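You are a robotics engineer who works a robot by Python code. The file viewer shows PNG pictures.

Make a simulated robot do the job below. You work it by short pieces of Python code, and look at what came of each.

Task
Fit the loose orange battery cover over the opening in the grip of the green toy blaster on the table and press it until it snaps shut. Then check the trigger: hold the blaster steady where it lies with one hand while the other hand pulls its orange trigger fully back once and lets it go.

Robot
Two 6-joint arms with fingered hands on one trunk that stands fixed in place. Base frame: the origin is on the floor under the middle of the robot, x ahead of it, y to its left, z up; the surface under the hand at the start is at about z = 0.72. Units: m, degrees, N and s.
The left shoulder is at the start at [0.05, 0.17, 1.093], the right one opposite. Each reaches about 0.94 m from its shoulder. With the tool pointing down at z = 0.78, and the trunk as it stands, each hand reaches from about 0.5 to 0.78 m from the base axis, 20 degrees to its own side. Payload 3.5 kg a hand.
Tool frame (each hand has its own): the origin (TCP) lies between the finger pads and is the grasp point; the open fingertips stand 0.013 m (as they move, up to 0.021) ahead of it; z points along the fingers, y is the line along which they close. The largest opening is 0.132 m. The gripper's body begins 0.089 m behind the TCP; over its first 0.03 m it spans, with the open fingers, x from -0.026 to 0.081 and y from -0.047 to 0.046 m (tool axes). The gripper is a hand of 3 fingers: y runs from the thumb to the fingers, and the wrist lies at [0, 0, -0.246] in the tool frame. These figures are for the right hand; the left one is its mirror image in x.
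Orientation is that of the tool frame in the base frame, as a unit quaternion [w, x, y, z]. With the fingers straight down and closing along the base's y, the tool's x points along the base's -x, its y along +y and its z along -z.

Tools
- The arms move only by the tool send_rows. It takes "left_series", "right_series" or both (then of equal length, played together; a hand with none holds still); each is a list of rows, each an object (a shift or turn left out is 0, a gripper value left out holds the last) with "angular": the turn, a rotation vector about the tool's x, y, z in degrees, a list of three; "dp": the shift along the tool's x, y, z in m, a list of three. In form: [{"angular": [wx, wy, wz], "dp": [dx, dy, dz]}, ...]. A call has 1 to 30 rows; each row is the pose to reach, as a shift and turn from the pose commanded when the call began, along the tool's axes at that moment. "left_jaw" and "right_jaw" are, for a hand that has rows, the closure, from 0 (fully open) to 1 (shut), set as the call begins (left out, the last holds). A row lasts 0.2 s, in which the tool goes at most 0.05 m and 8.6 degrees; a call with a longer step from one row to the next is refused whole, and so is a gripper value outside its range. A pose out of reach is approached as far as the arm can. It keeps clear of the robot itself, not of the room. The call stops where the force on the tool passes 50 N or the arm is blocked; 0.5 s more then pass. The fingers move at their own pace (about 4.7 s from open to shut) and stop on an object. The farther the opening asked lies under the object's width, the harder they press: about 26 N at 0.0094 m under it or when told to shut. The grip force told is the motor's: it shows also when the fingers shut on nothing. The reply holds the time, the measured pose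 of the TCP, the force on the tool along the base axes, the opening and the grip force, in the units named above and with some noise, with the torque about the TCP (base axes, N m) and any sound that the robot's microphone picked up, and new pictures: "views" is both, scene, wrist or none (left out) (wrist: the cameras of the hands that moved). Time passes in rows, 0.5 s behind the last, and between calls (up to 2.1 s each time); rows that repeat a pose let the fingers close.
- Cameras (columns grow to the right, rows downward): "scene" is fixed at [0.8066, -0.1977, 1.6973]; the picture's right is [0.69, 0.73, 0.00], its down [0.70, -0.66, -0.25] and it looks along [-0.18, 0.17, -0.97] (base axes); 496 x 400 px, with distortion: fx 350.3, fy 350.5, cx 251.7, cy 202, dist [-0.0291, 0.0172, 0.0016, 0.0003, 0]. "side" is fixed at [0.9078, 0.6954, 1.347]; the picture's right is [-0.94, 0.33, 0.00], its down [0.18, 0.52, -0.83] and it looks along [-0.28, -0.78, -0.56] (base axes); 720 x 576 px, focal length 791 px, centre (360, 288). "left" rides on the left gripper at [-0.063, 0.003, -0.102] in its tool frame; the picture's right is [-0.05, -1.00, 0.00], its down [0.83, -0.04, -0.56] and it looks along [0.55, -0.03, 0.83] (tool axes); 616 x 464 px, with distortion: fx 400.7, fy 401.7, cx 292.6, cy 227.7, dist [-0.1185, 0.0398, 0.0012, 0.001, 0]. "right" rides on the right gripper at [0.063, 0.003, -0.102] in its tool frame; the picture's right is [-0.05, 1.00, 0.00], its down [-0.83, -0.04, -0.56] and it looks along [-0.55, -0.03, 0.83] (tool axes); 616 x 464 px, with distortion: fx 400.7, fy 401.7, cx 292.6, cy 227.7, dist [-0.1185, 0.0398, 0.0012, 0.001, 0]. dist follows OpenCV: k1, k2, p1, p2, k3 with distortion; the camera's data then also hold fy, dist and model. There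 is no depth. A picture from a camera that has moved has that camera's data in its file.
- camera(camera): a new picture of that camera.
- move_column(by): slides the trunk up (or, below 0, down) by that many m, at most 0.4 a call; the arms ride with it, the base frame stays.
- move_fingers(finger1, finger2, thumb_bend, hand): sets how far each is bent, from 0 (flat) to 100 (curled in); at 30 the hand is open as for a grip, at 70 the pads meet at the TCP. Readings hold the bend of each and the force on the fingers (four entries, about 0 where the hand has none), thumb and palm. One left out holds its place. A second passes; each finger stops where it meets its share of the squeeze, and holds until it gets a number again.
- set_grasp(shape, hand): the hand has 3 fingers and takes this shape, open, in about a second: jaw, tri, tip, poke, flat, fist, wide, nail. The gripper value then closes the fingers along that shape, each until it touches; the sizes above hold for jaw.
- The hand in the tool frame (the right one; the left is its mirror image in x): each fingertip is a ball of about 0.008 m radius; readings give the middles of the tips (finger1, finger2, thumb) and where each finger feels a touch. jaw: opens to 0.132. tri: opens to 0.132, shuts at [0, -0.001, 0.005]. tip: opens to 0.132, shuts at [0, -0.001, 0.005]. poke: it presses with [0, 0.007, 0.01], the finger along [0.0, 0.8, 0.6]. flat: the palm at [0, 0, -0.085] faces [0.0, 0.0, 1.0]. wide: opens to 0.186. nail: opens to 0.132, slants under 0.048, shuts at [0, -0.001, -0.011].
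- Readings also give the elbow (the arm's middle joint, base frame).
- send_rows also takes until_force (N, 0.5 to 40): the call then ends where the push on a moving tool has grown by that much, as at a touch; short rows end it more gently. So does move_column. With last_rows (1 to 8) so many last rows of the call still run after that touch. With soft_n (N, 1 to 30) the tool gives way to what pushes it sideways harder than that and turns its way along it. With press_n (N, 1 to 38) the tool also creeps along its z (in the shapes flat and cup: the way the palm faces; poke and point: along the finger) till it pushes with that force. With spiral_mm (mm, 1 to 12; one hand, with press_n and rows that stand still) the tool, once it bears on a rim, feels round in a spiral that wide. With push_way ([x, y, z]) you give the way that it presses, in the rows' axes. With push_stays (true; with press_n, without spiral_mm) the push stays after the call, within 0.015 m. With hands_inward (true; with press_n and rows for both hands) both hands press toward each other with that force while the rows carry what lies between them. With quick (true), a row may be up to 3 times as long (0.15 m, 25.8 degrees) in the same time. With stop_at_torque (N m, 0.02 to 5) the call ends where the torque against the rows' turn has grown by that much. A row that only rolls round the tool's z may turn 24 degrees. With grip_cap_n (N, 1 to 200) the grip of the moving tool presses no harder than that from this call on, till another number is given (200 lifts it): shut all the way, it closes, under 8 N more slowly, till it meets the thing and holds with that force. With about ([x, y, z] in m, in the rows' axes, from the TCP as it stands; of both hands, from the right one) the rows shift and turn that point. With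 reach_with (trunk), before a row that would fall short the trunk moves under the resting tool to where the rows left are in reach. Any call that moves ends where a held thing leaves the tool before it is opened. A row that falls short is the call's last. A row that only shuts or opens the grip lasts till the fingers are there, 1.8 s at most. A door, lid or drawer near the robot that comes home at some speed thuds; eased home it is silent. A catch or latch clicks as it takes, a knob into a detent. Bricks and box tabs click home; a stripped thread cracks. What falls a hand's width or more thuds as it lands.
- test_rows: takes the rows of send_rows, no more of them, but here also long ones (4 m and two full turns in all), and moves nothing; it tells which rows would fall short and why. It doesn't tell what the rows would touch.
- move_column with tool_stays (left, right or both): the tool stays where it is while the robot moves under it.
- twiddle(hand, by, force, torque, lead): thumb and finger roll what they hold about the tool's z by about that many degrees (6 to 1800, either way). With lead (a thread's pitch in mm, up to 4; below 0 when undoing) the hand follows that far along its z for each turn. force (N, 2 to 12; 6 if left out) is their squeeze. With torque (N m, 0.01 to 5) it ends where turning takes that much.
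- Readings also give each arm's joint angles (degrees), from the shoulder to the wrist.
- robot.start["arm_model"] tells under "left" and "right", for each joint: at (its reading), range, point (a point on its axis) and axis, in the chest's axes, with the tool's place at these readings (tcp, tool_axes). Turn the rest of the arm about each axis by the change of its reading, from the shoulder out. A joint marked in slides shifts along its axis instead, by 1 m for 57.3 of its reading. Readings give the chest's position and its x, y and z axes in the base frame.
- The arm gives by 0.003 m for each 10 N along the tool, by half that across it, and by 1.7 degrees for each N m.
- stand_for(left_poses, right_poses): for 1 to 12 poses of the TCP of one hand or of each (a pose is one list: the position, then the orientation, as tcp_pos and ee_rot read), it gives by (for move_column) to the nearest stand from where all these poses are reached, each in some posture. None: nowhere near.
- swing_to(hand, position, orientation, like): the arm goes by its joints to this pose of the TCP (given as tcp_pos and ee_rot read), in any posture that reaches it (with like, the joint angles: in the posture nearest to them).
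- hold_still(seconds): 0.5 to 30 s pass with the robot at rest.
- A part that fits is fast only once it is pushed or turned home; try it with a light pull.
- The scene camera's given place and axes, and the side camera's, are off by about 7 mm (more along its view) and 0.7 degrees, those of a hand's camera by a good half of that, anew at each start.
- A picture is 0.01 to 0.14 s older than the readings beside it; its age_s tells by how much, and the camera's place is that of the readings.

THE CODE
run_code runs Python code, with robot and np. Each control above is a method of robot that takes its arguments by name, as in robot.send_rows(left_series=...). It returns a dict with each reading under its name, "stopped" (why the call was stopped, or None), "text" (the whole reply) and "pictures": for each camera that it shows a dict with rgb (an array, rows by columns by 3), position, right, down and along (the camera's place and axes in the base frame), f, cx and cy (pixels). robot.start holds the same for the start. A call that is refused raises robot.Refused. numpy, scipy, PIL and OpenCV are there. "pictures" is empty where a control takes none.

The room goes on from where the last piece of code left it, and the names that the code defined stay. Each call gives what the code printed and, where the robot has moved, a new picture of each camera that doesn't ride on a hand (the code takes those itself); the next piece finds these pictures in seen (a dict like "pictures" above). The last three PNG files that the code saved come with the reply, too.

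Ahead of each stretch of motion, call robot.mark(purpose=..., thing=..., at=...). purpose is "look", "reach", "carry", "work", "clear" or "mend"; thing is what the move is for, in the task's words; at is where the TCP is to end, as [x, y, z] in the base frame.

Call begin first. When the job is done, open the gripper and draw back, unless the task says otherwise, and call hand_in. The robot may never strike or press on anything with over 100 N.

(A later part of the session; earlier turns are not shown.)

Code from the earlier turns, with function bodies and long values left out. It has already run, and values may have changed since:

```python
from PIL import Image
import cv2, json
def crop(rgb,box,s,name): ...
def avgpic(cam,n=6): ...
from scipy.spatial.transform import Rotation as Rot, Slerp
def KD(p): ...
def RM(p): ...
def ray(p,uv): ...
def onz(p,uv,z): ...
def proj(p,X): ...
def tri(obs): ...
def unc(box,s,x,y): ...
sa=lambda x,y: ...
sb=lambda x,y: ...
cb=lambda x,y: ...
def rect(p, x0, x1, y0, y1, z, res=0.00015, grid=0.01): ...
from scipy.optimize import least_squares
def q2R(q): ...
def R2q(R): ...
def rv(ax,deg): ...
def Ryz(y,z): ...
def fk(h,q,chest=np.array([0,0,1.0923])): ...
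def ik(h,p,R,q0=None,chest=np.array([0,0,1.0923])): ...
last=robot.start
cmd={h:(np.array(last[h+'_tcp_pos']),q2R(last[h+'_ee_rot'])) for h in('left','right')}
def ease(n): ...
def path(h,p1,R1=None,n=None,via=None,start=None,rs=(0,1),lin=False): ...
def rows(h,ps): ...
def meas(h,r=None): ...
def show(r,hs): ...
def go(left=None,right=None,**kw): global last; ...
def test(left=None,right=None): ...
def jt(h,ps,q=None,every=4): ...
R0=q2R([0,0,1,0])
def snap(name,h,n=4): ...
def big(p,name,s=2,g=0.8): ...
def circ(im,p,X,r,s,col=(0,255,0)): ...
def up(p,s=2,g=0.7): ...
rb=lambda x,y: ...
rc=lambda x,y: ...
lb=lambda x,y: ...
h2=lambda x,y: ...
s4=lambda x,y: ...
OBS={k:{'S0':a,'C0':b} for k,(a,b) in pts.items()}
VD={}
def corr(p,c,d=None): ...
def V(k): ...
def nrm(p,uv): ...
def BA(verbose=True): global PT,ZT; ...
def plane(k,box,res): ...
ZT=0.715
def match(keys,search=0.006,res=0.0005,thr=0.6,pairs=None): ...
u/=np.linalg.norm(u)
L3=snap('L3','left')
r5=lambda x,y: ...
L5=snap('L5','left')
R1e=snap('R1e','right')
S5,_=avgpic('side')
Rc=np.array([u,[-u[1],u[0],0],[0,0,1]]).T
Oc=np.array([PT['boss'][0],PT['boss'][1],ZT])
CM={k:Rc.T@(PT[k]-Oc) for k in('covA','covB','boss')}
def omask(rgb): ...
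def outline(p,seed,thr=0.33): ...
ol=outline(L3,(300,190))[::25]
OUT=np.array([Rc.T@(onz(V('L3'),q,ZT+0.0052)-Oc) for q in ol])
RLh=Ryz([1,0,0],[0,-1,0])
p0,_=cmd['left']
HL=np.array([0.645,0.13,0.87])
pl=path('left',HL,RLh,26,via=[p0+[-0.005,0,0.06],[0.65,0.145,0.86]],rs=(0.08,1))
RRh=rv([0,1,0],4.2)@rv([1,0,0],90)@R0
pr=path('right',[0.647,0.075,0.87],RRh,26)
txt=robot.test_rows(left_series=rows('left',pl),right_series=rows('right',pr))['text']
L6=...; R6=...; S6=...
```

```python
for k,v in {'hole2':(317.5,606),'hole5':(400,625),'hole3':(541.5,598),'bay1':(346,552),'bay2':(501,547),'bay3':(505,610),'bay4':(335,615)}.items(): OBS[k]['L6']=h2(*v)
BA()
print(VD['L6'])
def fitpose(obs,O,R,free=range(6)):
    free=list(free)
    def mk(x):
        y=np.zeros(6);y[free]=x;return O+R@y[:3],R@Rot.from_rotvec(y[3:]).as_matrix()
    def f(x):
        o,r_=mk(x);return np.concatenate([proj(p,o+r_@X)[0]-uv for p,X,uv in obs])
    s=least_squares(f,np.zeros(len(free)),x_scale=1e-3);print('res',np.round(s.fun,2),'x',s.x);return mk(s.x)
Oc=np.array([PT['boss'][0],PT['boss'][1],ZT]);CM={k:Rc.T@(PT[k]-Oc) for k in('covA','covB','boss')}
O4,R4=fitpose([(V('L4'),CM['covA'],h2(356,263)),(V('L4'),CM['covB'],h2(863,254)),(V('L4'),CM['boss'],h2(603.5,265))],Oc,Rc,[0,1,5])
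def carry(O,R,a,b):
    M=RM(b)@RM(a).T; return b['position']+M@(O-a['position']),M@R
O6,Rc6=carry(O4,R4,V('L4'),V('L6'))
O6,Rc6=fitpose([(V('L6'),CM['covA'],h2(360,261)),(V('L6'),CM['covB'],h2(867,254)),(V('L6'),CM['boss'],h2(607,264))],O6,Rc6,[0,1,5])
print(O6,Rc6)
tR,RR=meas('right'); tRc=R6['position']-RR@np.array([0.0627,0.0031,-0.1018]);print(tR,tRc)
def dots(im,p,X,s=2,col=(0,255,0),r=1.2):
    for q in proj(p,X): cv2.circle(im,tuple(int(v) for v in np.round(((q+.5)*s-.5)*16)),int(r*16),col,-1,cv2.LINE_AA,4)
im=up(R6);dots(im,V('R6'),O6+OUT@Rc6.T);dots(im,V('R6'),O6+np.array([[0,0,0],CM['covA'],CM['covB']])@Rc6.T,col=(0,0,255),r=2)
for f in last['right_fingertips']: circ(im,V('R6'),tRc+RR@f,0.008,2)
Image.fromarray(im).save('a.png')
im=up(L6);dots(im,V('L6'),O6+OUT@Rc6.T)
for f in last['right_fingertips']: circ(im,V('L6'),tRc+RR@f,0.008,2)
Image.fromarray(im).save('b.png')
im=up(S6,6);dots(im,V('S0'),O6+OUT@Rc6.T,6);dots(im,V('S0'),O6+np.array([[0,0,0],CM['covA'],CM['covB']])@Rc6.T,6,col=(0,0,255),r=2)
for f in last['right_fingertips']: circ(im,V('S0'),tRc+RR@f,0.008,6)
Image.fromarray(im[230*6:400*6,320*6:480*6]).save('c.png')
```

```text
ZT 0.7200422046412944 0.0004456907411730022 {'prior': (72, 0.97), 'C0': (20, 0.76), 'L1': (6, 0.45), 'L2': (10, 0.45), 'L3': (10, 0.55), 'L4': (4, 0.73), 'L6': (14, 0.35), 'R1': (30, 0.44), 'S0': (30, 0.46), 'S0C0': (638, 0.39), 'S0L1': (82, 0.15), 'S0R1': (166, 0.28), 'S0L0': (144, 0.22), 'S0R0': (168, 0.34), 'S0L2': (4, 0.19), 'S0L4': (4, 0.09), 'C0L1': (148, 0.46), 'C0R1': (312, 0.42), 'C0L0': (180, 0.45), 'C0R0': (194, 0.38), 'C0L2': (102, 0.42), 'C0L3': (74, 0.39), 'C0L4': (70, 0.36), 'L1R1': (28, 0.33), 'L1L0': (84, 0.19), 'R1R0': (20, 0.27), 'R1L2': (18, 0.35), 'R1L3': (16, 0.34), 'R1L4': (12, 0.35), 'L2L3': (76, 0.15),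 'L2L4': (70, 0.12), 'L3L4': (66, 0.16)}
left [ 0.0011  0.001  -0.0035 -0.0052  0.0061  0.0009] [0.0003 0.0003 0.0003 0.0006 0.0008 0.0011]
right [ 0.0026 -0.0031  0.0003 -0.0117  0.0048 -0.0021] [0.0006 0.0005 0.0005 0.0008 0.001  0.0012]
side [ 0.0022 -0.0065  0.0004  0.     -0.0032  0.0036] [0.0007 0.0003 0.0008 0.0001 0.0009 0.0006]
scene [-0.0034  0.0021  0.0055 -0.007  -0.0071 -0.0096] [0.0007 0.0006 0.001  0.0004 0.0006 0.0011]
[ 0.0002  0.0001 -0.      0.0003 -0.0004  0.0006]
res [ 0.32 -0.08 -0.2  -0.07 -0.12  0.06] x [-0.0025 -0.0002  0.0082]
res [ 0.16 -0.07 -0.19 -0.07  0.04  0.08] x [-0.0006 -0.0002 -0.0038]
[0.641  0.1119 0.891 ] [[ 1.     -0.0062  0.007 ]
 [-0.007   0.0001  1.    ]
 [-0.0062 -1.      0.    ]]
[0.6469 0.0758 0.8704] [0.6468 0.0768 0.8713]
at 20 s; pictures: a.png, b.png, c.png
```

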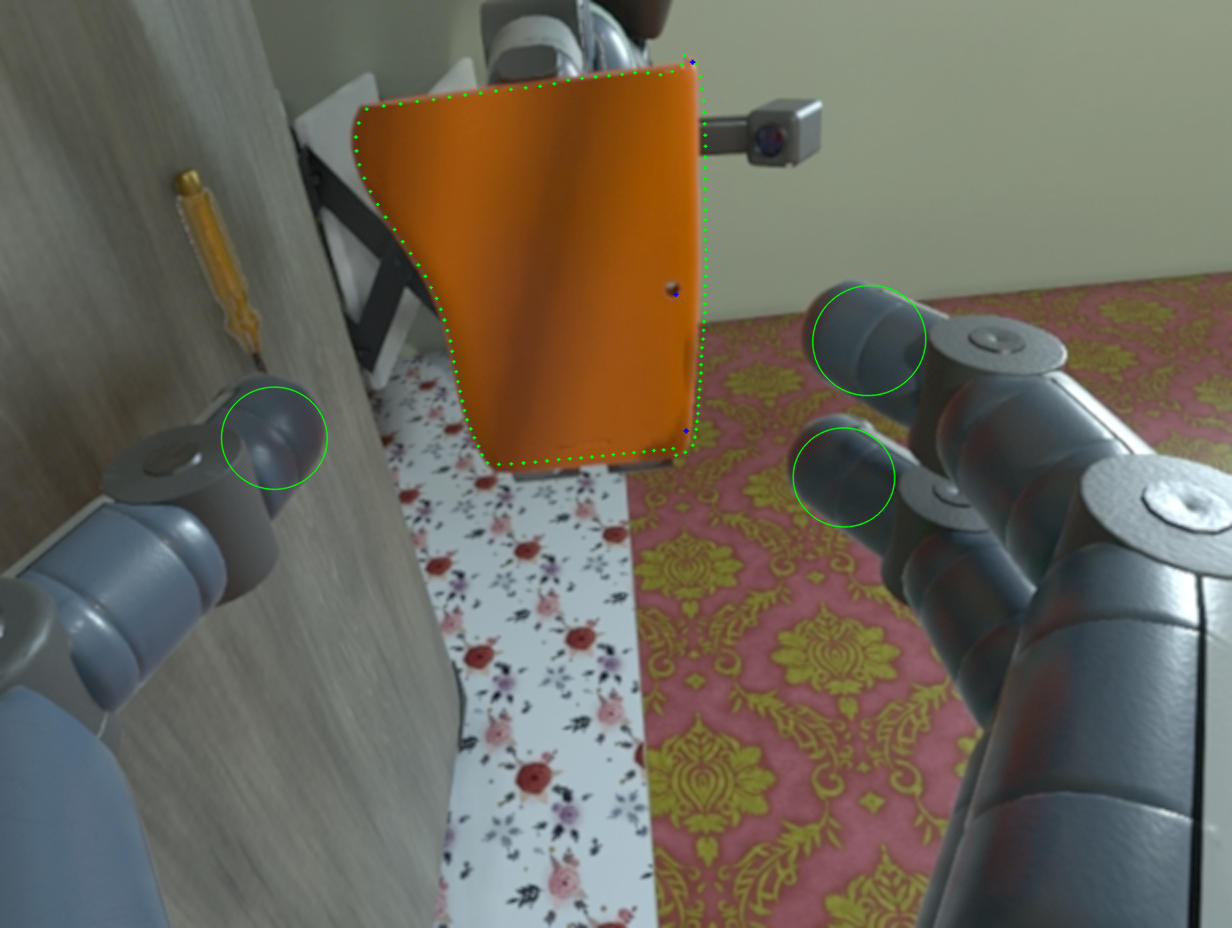

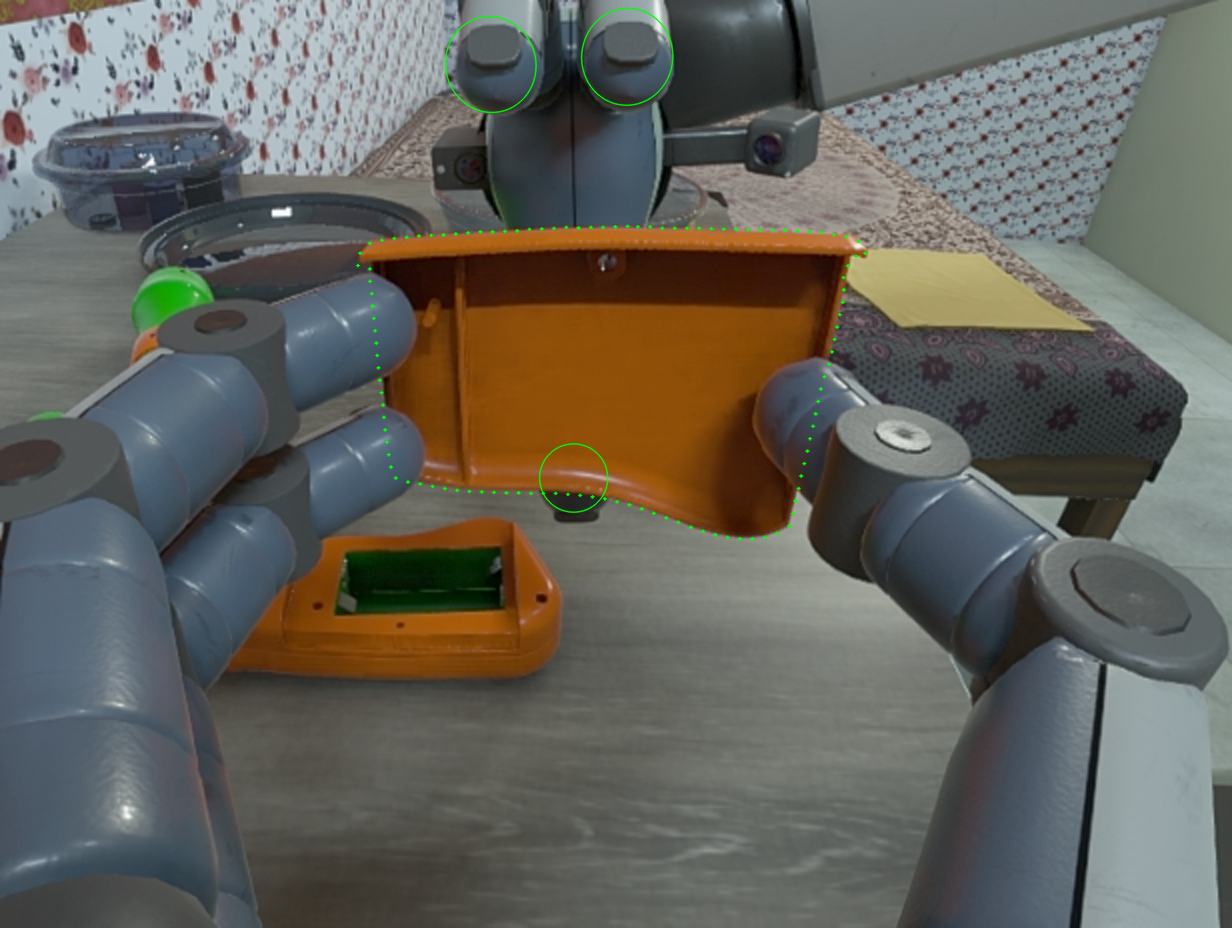

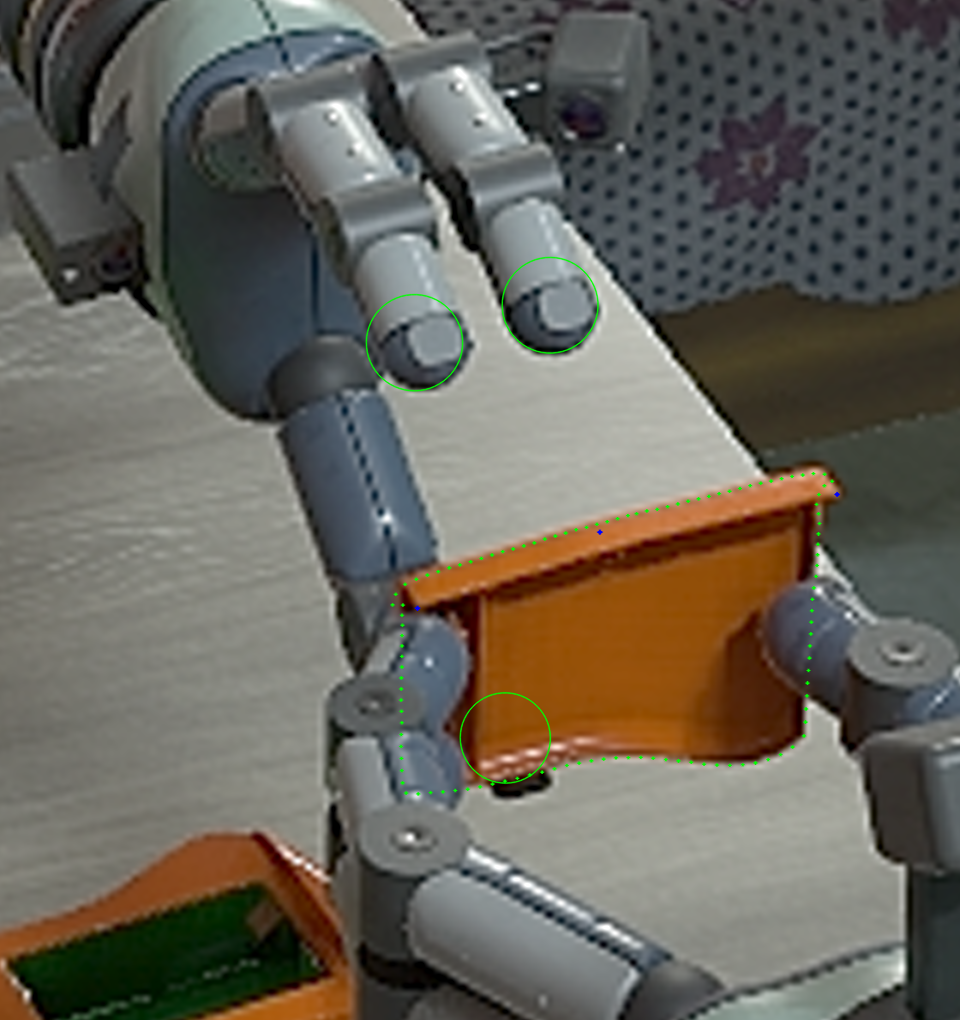

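```python
p0,R_=cmd['right']; p1=p0+[-0.0012,0.035,0.0008]
robot.mark(purpose='reach',thing='orange battery cover',at=p1.tolist())
r=go(right=path('right',p1,rv([0,1,0],0.4)@rv([0,0,1],-0.3)@R_,8),right_jaw=0.53)
L7=snap('L7','left');R7=snap('R7','right')
S7,_=avgpic('side');C7,_=avgpic('scene')
tR,RR=meas('right'); tRc=R7['position']-RR@np.array([0.0627,0.0031,-0.1018]);print(tR,tRc)
for f in last['right_fingertips']: print(Rc6.T@((tR+tRc)/2+RR@f-O6))
im=up(R7);dots(im,V('R7'),O6+OUT@Rc6.T);dots(im,V('R7'),O6+np.array([[0,0,0],CM['covA'],CM['covB']])@Rc6.T,col=(0,0,255),r=2)
Image.fromarray(im).save('a.png');Image.fromarray(up(L7)).save('b.png')
Image.fromarray(np.hstack([up(S7,8)[280*8:380*8,370*8:480*8],up(C7,16)[125*16:175*16,280*16:330*16]])).save('c.png')
```

```text
t 22.2 stopped None {"right joints allow a turn about the tool's z of": [270.0, -60.0], 'chest position': [0.0001, -0.0001, 1.0923]}
right {'tcp_pos': [0.6457, 0.11, 0.8705], 'ee_rot': [-0.03, 0.031, 0.707, 0.706], 'wrist_force': [0.0, 0.4, 0.5], 'torque': [0.0, 0.04, 0.0], 'finger_gap': 0.0619, 'gripper_force': 0.1, 'shape': 'jaw', 'bend': [51.0, 51.0, 51.0], 'finger forces': [0.1, 0.0, 0.0, 0.0, 0.0, 0.0], 'fingertips': [[0.0114, 0.0394, 0.0047], [-0.0123, 0.0394, 0.0049], [0.0, -0.0402, 0.0042]], 'joint angles': [-3.2, 69.6, 0.0, 12.4, 91.1, -87.0, -105.5]}
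  cmd [0.6458 0.11   0.8708]
[0.6457 0.11   0.8705] [0.6463 0.1107 0.871 ]
[-0.0031 -0.0199  0.0032]
[ 0.0206 -0.018   0.0035]
[0.0019 0.0603 0.0026]
at 22 s; pictures: scene, side, a.png, b.png, c.png
```

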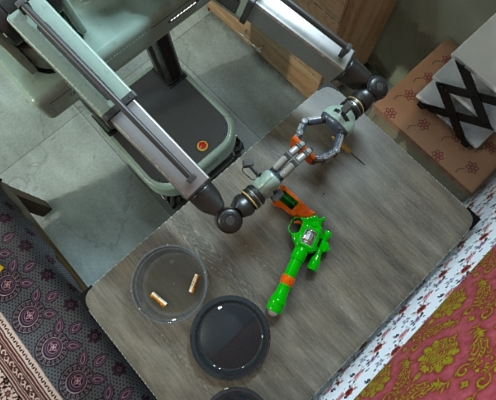

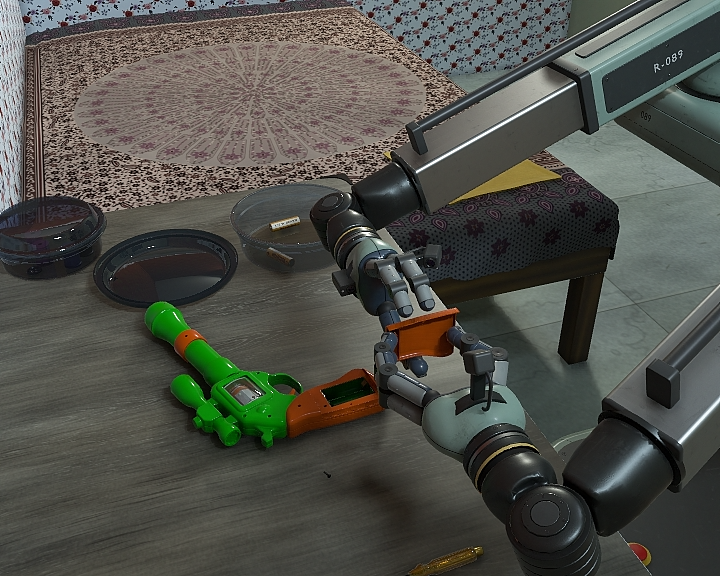

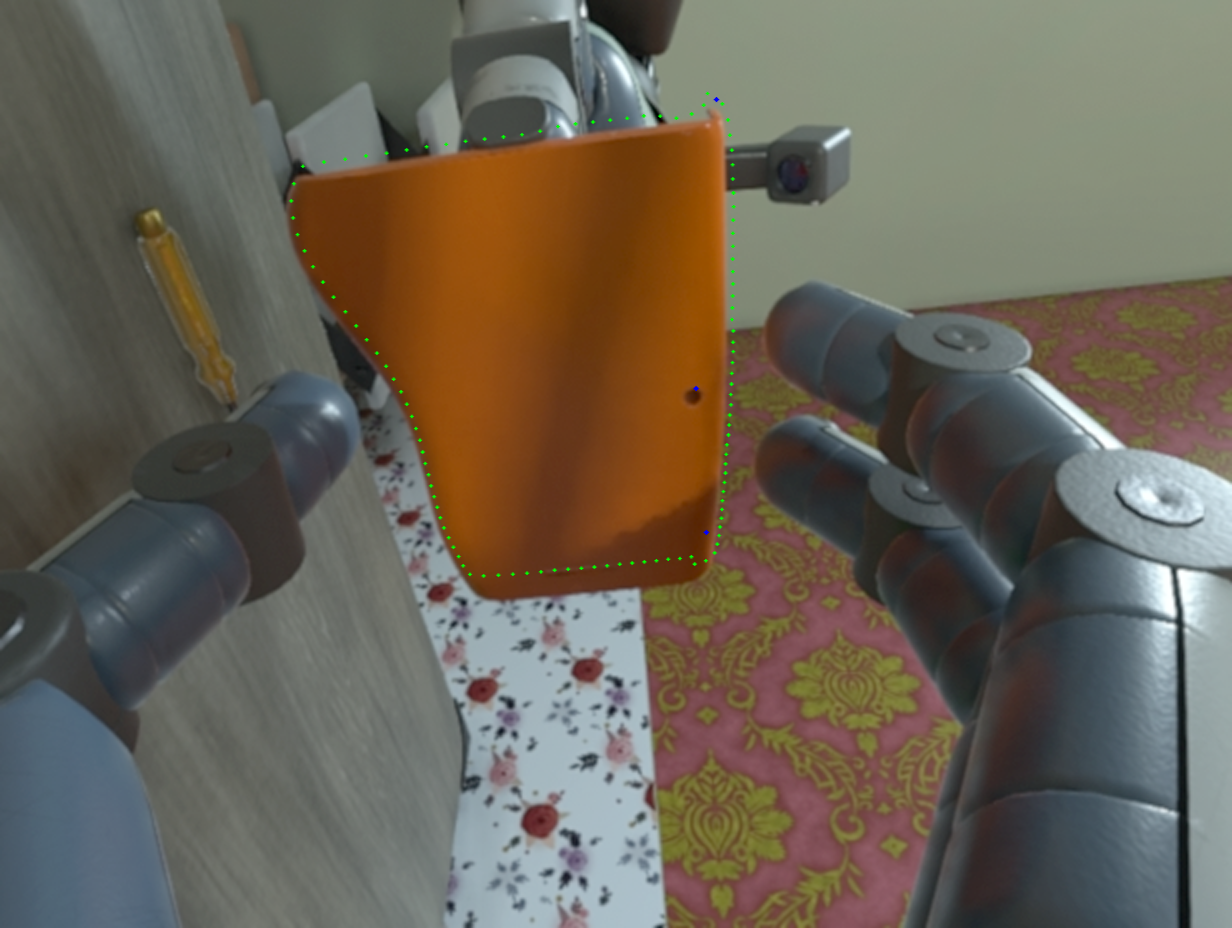

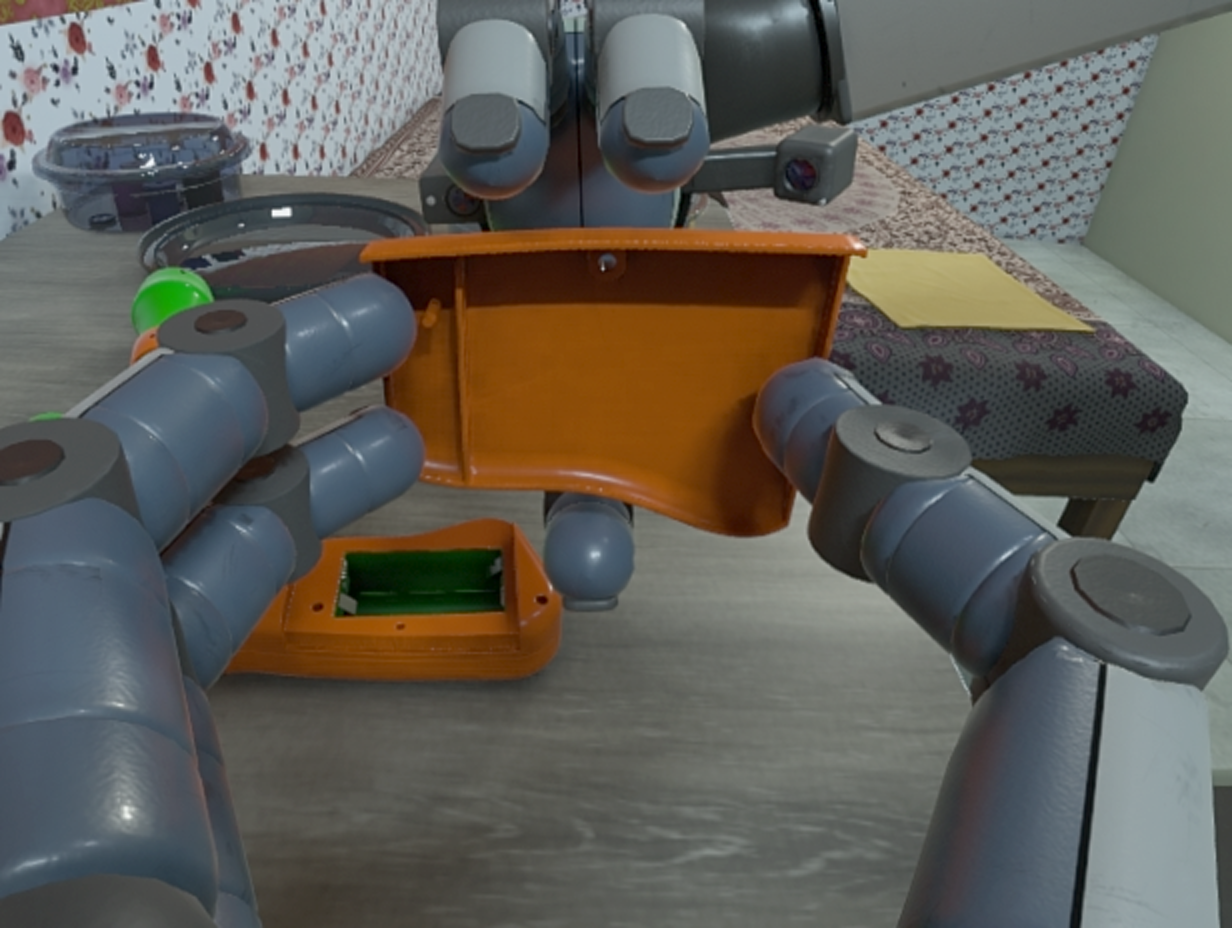

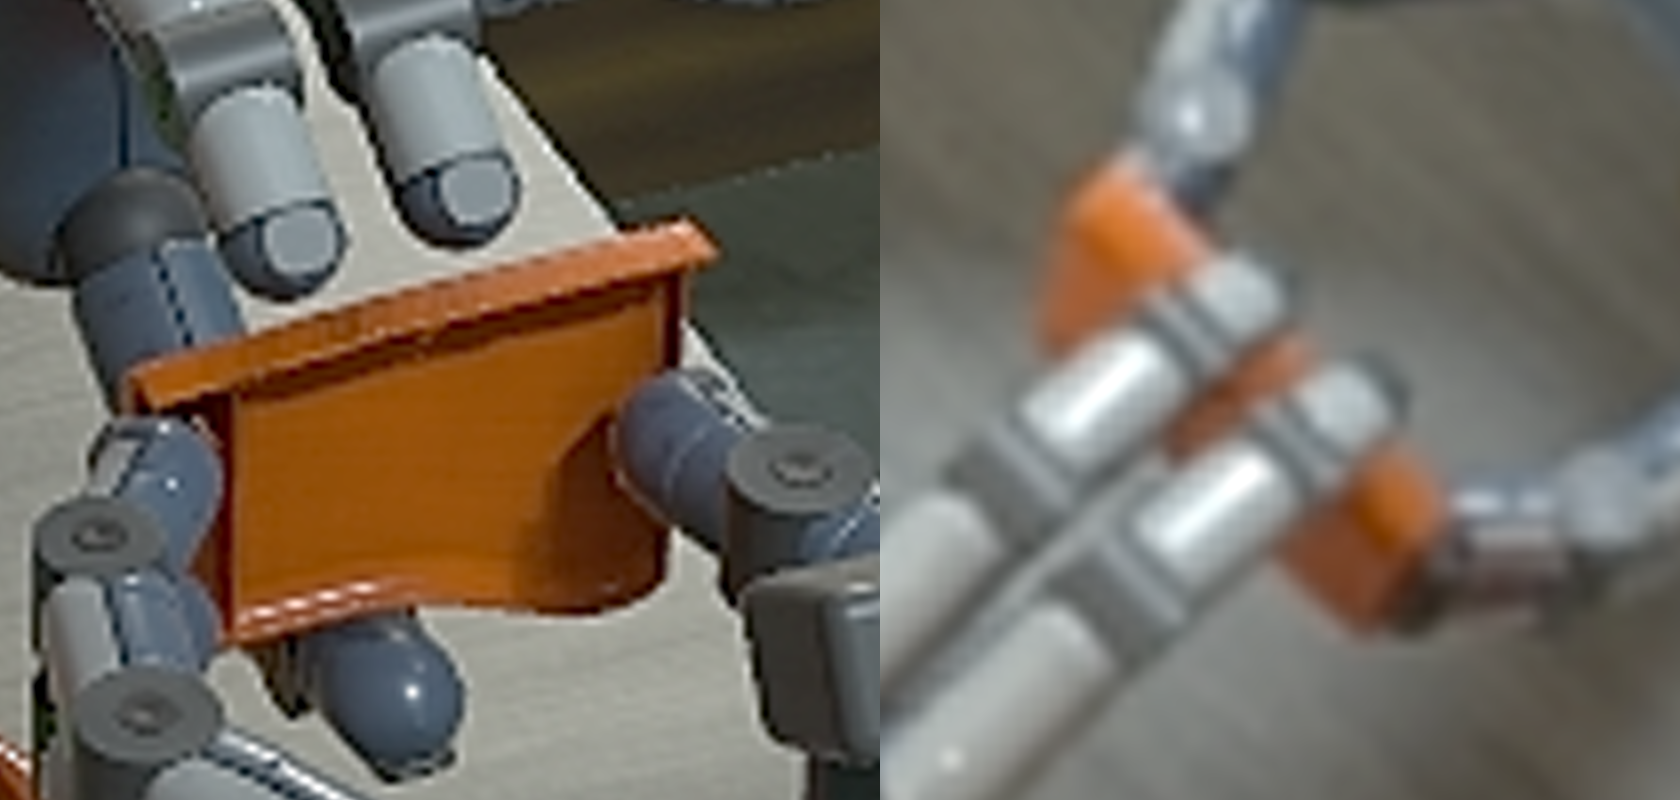

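```python
VD['L7']=VD['L6'];s8=lambda x,y:unc((370,280),8,x,y)
O7,Rc7=carry(O6,Rc6,V('L6'),V('L7'));print(O7,O6)
for a,b,c in[((654,138),(821,339),(457,186)),((495,144),(806,467),(283,241)),((589,556),(306,427),(405,718))]:
    X,e_=tri([(V('L7'),h2(*a)),(V('R7'),h2(*b)),(V('S0'),s8(*c))]);print(Rc7.T@(X-O7),e_)
X,e_=tri([(V('L7'),h2(867,254)),(V('R7'),h2(711,109)),(V('S0'),s8(719,255))]);print(Rc7.T@(X-O7),e_,CM['covB'])
```

```text
[0.641  0.1118 0.891 ] [0.641  0.1119 0.891 ]
[-0.0057 -0.0183  0.0015] [0.0001, 0.0007, 0.0006]
[ 0.0173 -0.0167  0.0026] [0.0001, 0.0006, 0.0006]
[0.0001 0.0605 0.0043] [0.0011, 0.0012, 0.0017]
[-0.0372 -0.0059  0.0108] [0.0003, 0.0011, 0.0008] [-0.0373 -0.0062  0.0113]
at 22 s; pictures: none, as the robot has not moved
```

```python
p0,R_=cmd['right']; p1=p0+[0.0018,0.0012,0.002]
pr=[(p1,R_)]*7
r=go(right=pr,right_jaw=1.0,grip_cap_n=7)
show(r,['left'])
L8=snap('L8','left');R8=snap('R8','right');S8,_=avgpic('side')
Image.fromarray(up(R8)).save('a.png');Image.fromarray(up(L8)).save('b.png')
Image.fromarray(up(S8,8)[280*8:380*8,370*8:480*8]).save('c.png')
```

```text
t 23.7 stopped None {"right joints allow a turn about the tool's z of": [270.0, -60.0], 'chest position': [0.0001, -0.0001, 1.0923]}
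right {'tcp_pos': [0.6479, 0.112, 0.873], 'ee_rot': [-0.03, 0.031, 0.707, 0.706], 'wrist_force': [0.4, 0.2, -0.1], 'mean force': [-0.2, -0.02, 0.1], 'torque': [-0.01, 0.0, 0.0], 'finger_gap': 0.0443, 'gripper_force': 7.2, 'shape': 'jaw', 'bend': [57.0, 57.0, 56.0], 'finger forces': [3.1, 3.1, 0.1, 0.0, 7.0, 0.0], 'fingertips': [[0.0127, 0.0295, 0.0052], [-0.0126, 0.0296, 0.005], [-0.0002, -0.0327, 0.0037]], 'touch': [[0.0106, 0.024, 0.0052], [-0.0101, 0.0247, 0.0053], [0.0011, -0.0252, 0.0049]], 'joint angles': [-3.3, 69.9, 0.0, 12.5, 91.2, -86.9, -105.3]}
  cmd [0.6476 0.1112 0.8728]
t 23.7 stopped None {"right joints allow a turn about the tool's z of": [270.0, -60.0], 'chest position': [0.0001, -0.0001, 1.0923]}
left {'tcp_pos': [0.6461, 0.1276, 0.871], 'ee_rot': [0.5, 0.499, 0.5, -0.5], 'wrist_force': [-1.0, 0.3, 0.1], 'mean force': [-0.32, -0.09, 0.46], 'torque': [-0.05, -0.02, 0.01], 'finger_gap': 0.0541, 'gripper_force': 8.3, 'shape': 'jaw', 'bend': [55.0, 55.0, 53.0], 'finger forces': [2.7, 3.4, 0.0, 0.1, 6.3, 0.0], 'fingertips': [[-0.0127, 0.033, 0.0047], [0.0123, 0.0332, 0.0051], [-0.0004, -0.0368, 0.0034]], 'touch': [[-0.0144, 0.0323, 0.0137], [0.0101, 0.0334, 0.0139], [0.0016, -0.0402, 0.0133]], 'joint angles': [19.0, 70.6, 0.0, 14.2, 83.6, -107.9, -20.3]}
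  cmd [0.645 0.13  0.87 ]
at 24 s; pictures: scene, side, a.png, b.png, c.png
```

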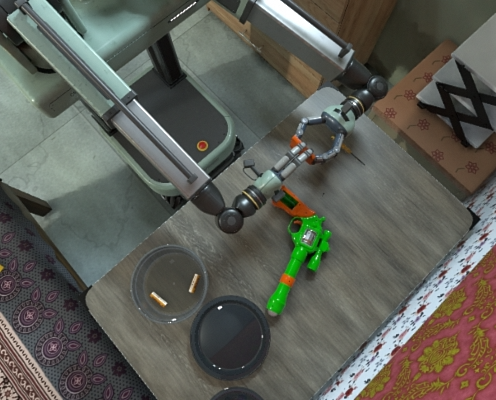

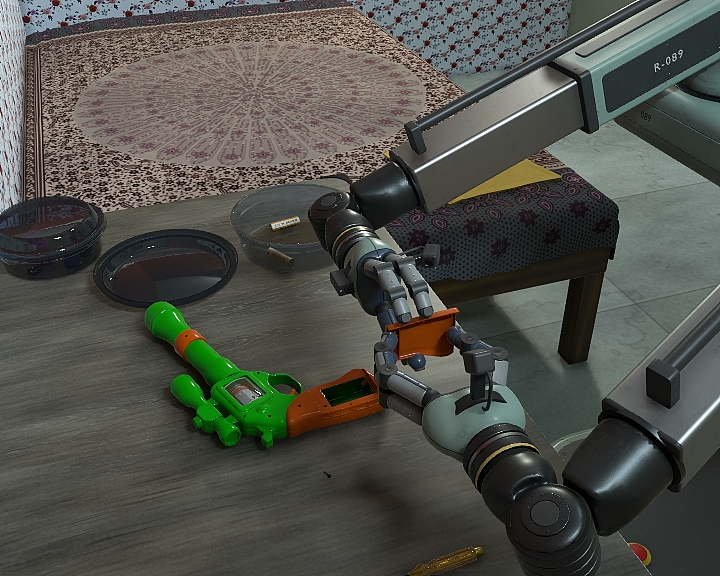

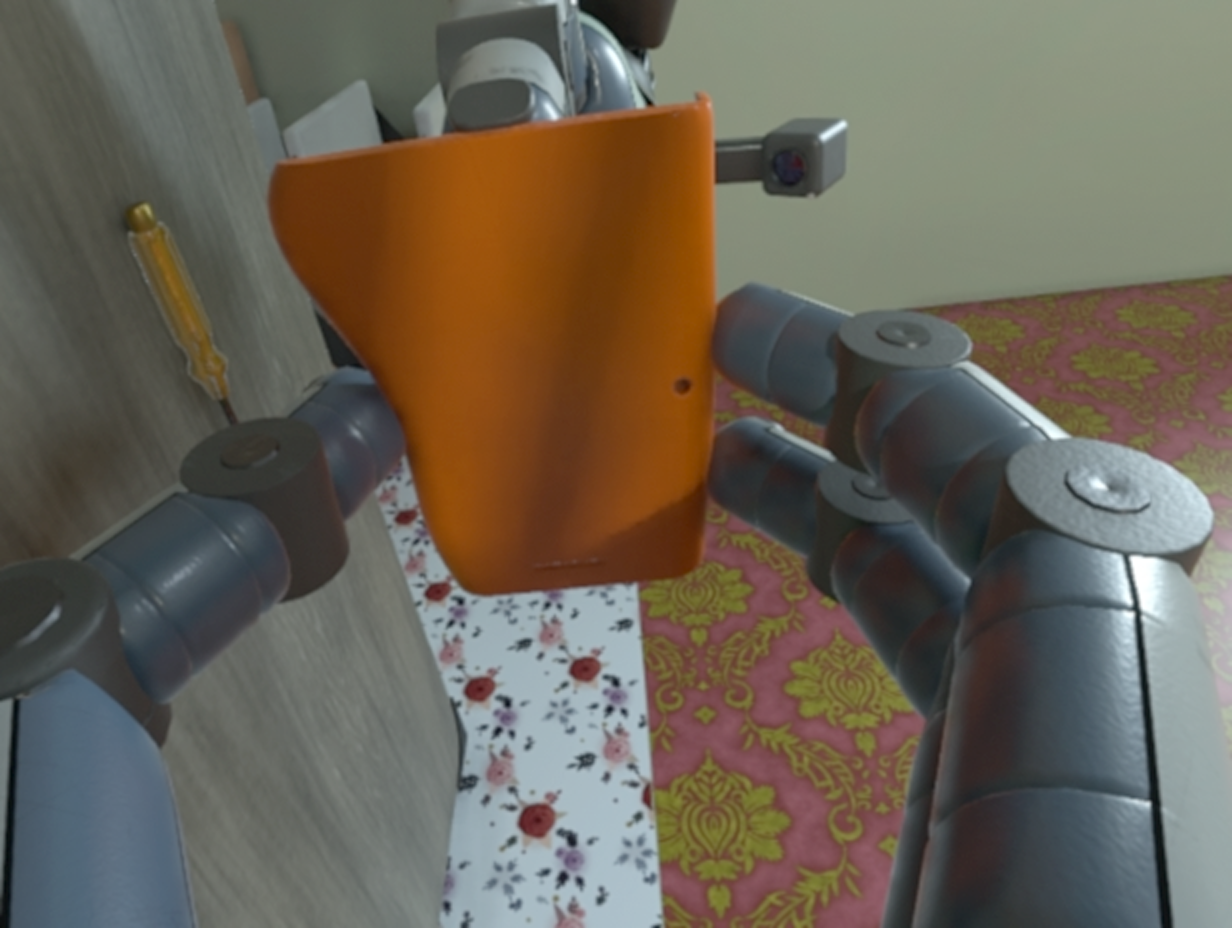

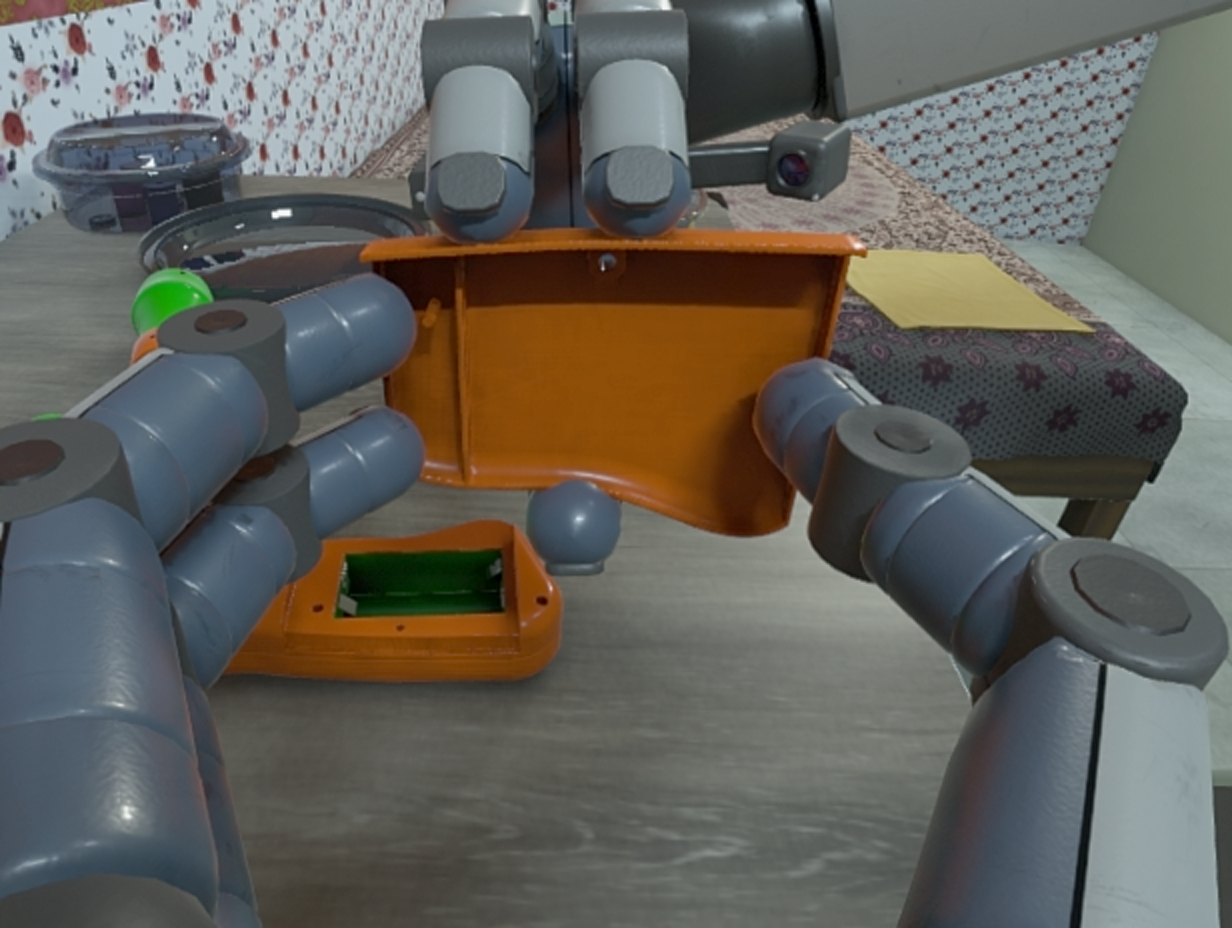

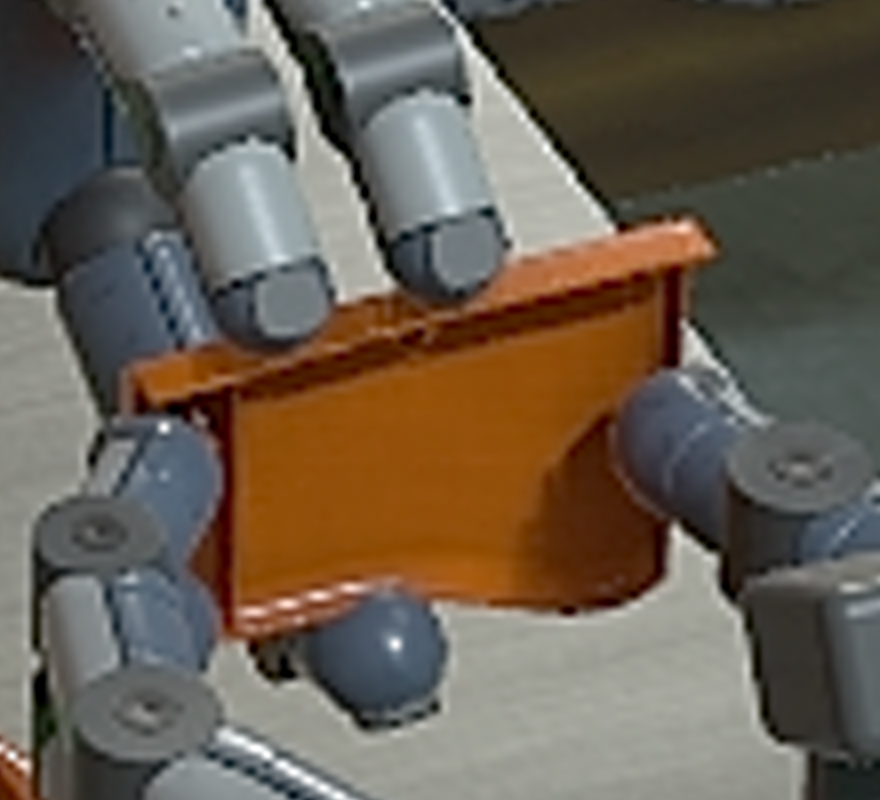

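```python
p0,R_=cmd['left']; p1=p0+[0,0.03,0]
robot.mark(purpose='clear',thing='orange battery cover',at=p1.tolist())
pl=[(p0,R_)]*2+path('left',p1,None,6)
r=go(pl,left_jaw=0.25)
show(r,['right'])
L9=snap('L9','left');R9=snap('R9','right');S9,_=avgpic('side')
Image.fromarray(up(R9)).save('a.png');Image.fromarray(up(L9)).save('b.png')
Image.fromarray(up(S9,8)[280*8:380*8,370*8:480*8]).save('c.png')
```

```text
t 26.9 stopped None {"left joints allow a turn about the tool's z of": [150.0, -190.0], 'chest position': [0.0001, -0.0001, 1.0923]}
left {'tcp_pos': [0.6452, 0.1582, 0.8713], 'ee_rot': [0.5, 0.499, 0.501, -0.5], 'wrist_force': [-1.2, -0.2, -0.4], 'torque': [0.01, -0.02, -0.01], 'finger_gap': 0.0953, 'gripper_force': 0.1, 'shape': 'jaw', 'bend': [40.0, 40.0, 41.0], 'finger forces': [0.0, 0.0, 0.0, 0.0, 0.0, 0.0], 'fingertips': [[-0.0121, 0.057, 0.005], [0.0121, 0.0574, 0.0049], [0.0006, -0.0587, 0.0044]], 'joint angles': [21.5, 71.0, 0.0, 14.7, 82.7, -110.3, -20.3]}
  cmd [0.645 0.16  0.87 ]
t 26.9 stopped None {"left joints allow a turn about the tool's z of": [150.0, -190.0], 'chest position': [0.0001, -0.0001, 1.0923]}
right {'tcp_pos': [0.6479, 0.112, 0.8732], 'ee_rot': [-0.03, 0.031, 0.707, 0.706], 'wrist_force': [0.1, -0.1, -0.7], 'torque': [0.01, 0.01, 0.01], 'finger_gap': 0.0443, 'gripper_force': 7.2, 'shape': 'jaw', 'bend': [57.0, 57.0, 56.0], 'finger forces': [3.5, 3.3, 0.1, 0.1, 6.8, 0.0], 'fingertips': [[0.0127, 0.0295, 0.0052], [-0.0126, 0.0296, 0.005], [-0.0002, -0.0327, 0.0037]], 'touch': [[0.0111, 0.0244, 0.0047], [-0.0105, 0.0241, 0.0052], [0.0006, -0.0247, 0.0048]], 'joint angles': [-3.3, 69.9, 0.0, 12.5, 91.2, -86.9, -105.3]}
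  cmd [0.6476 0.1112 0.8728]
at 27 s; pictures: scene, side, a.png, b.png, c.png
```

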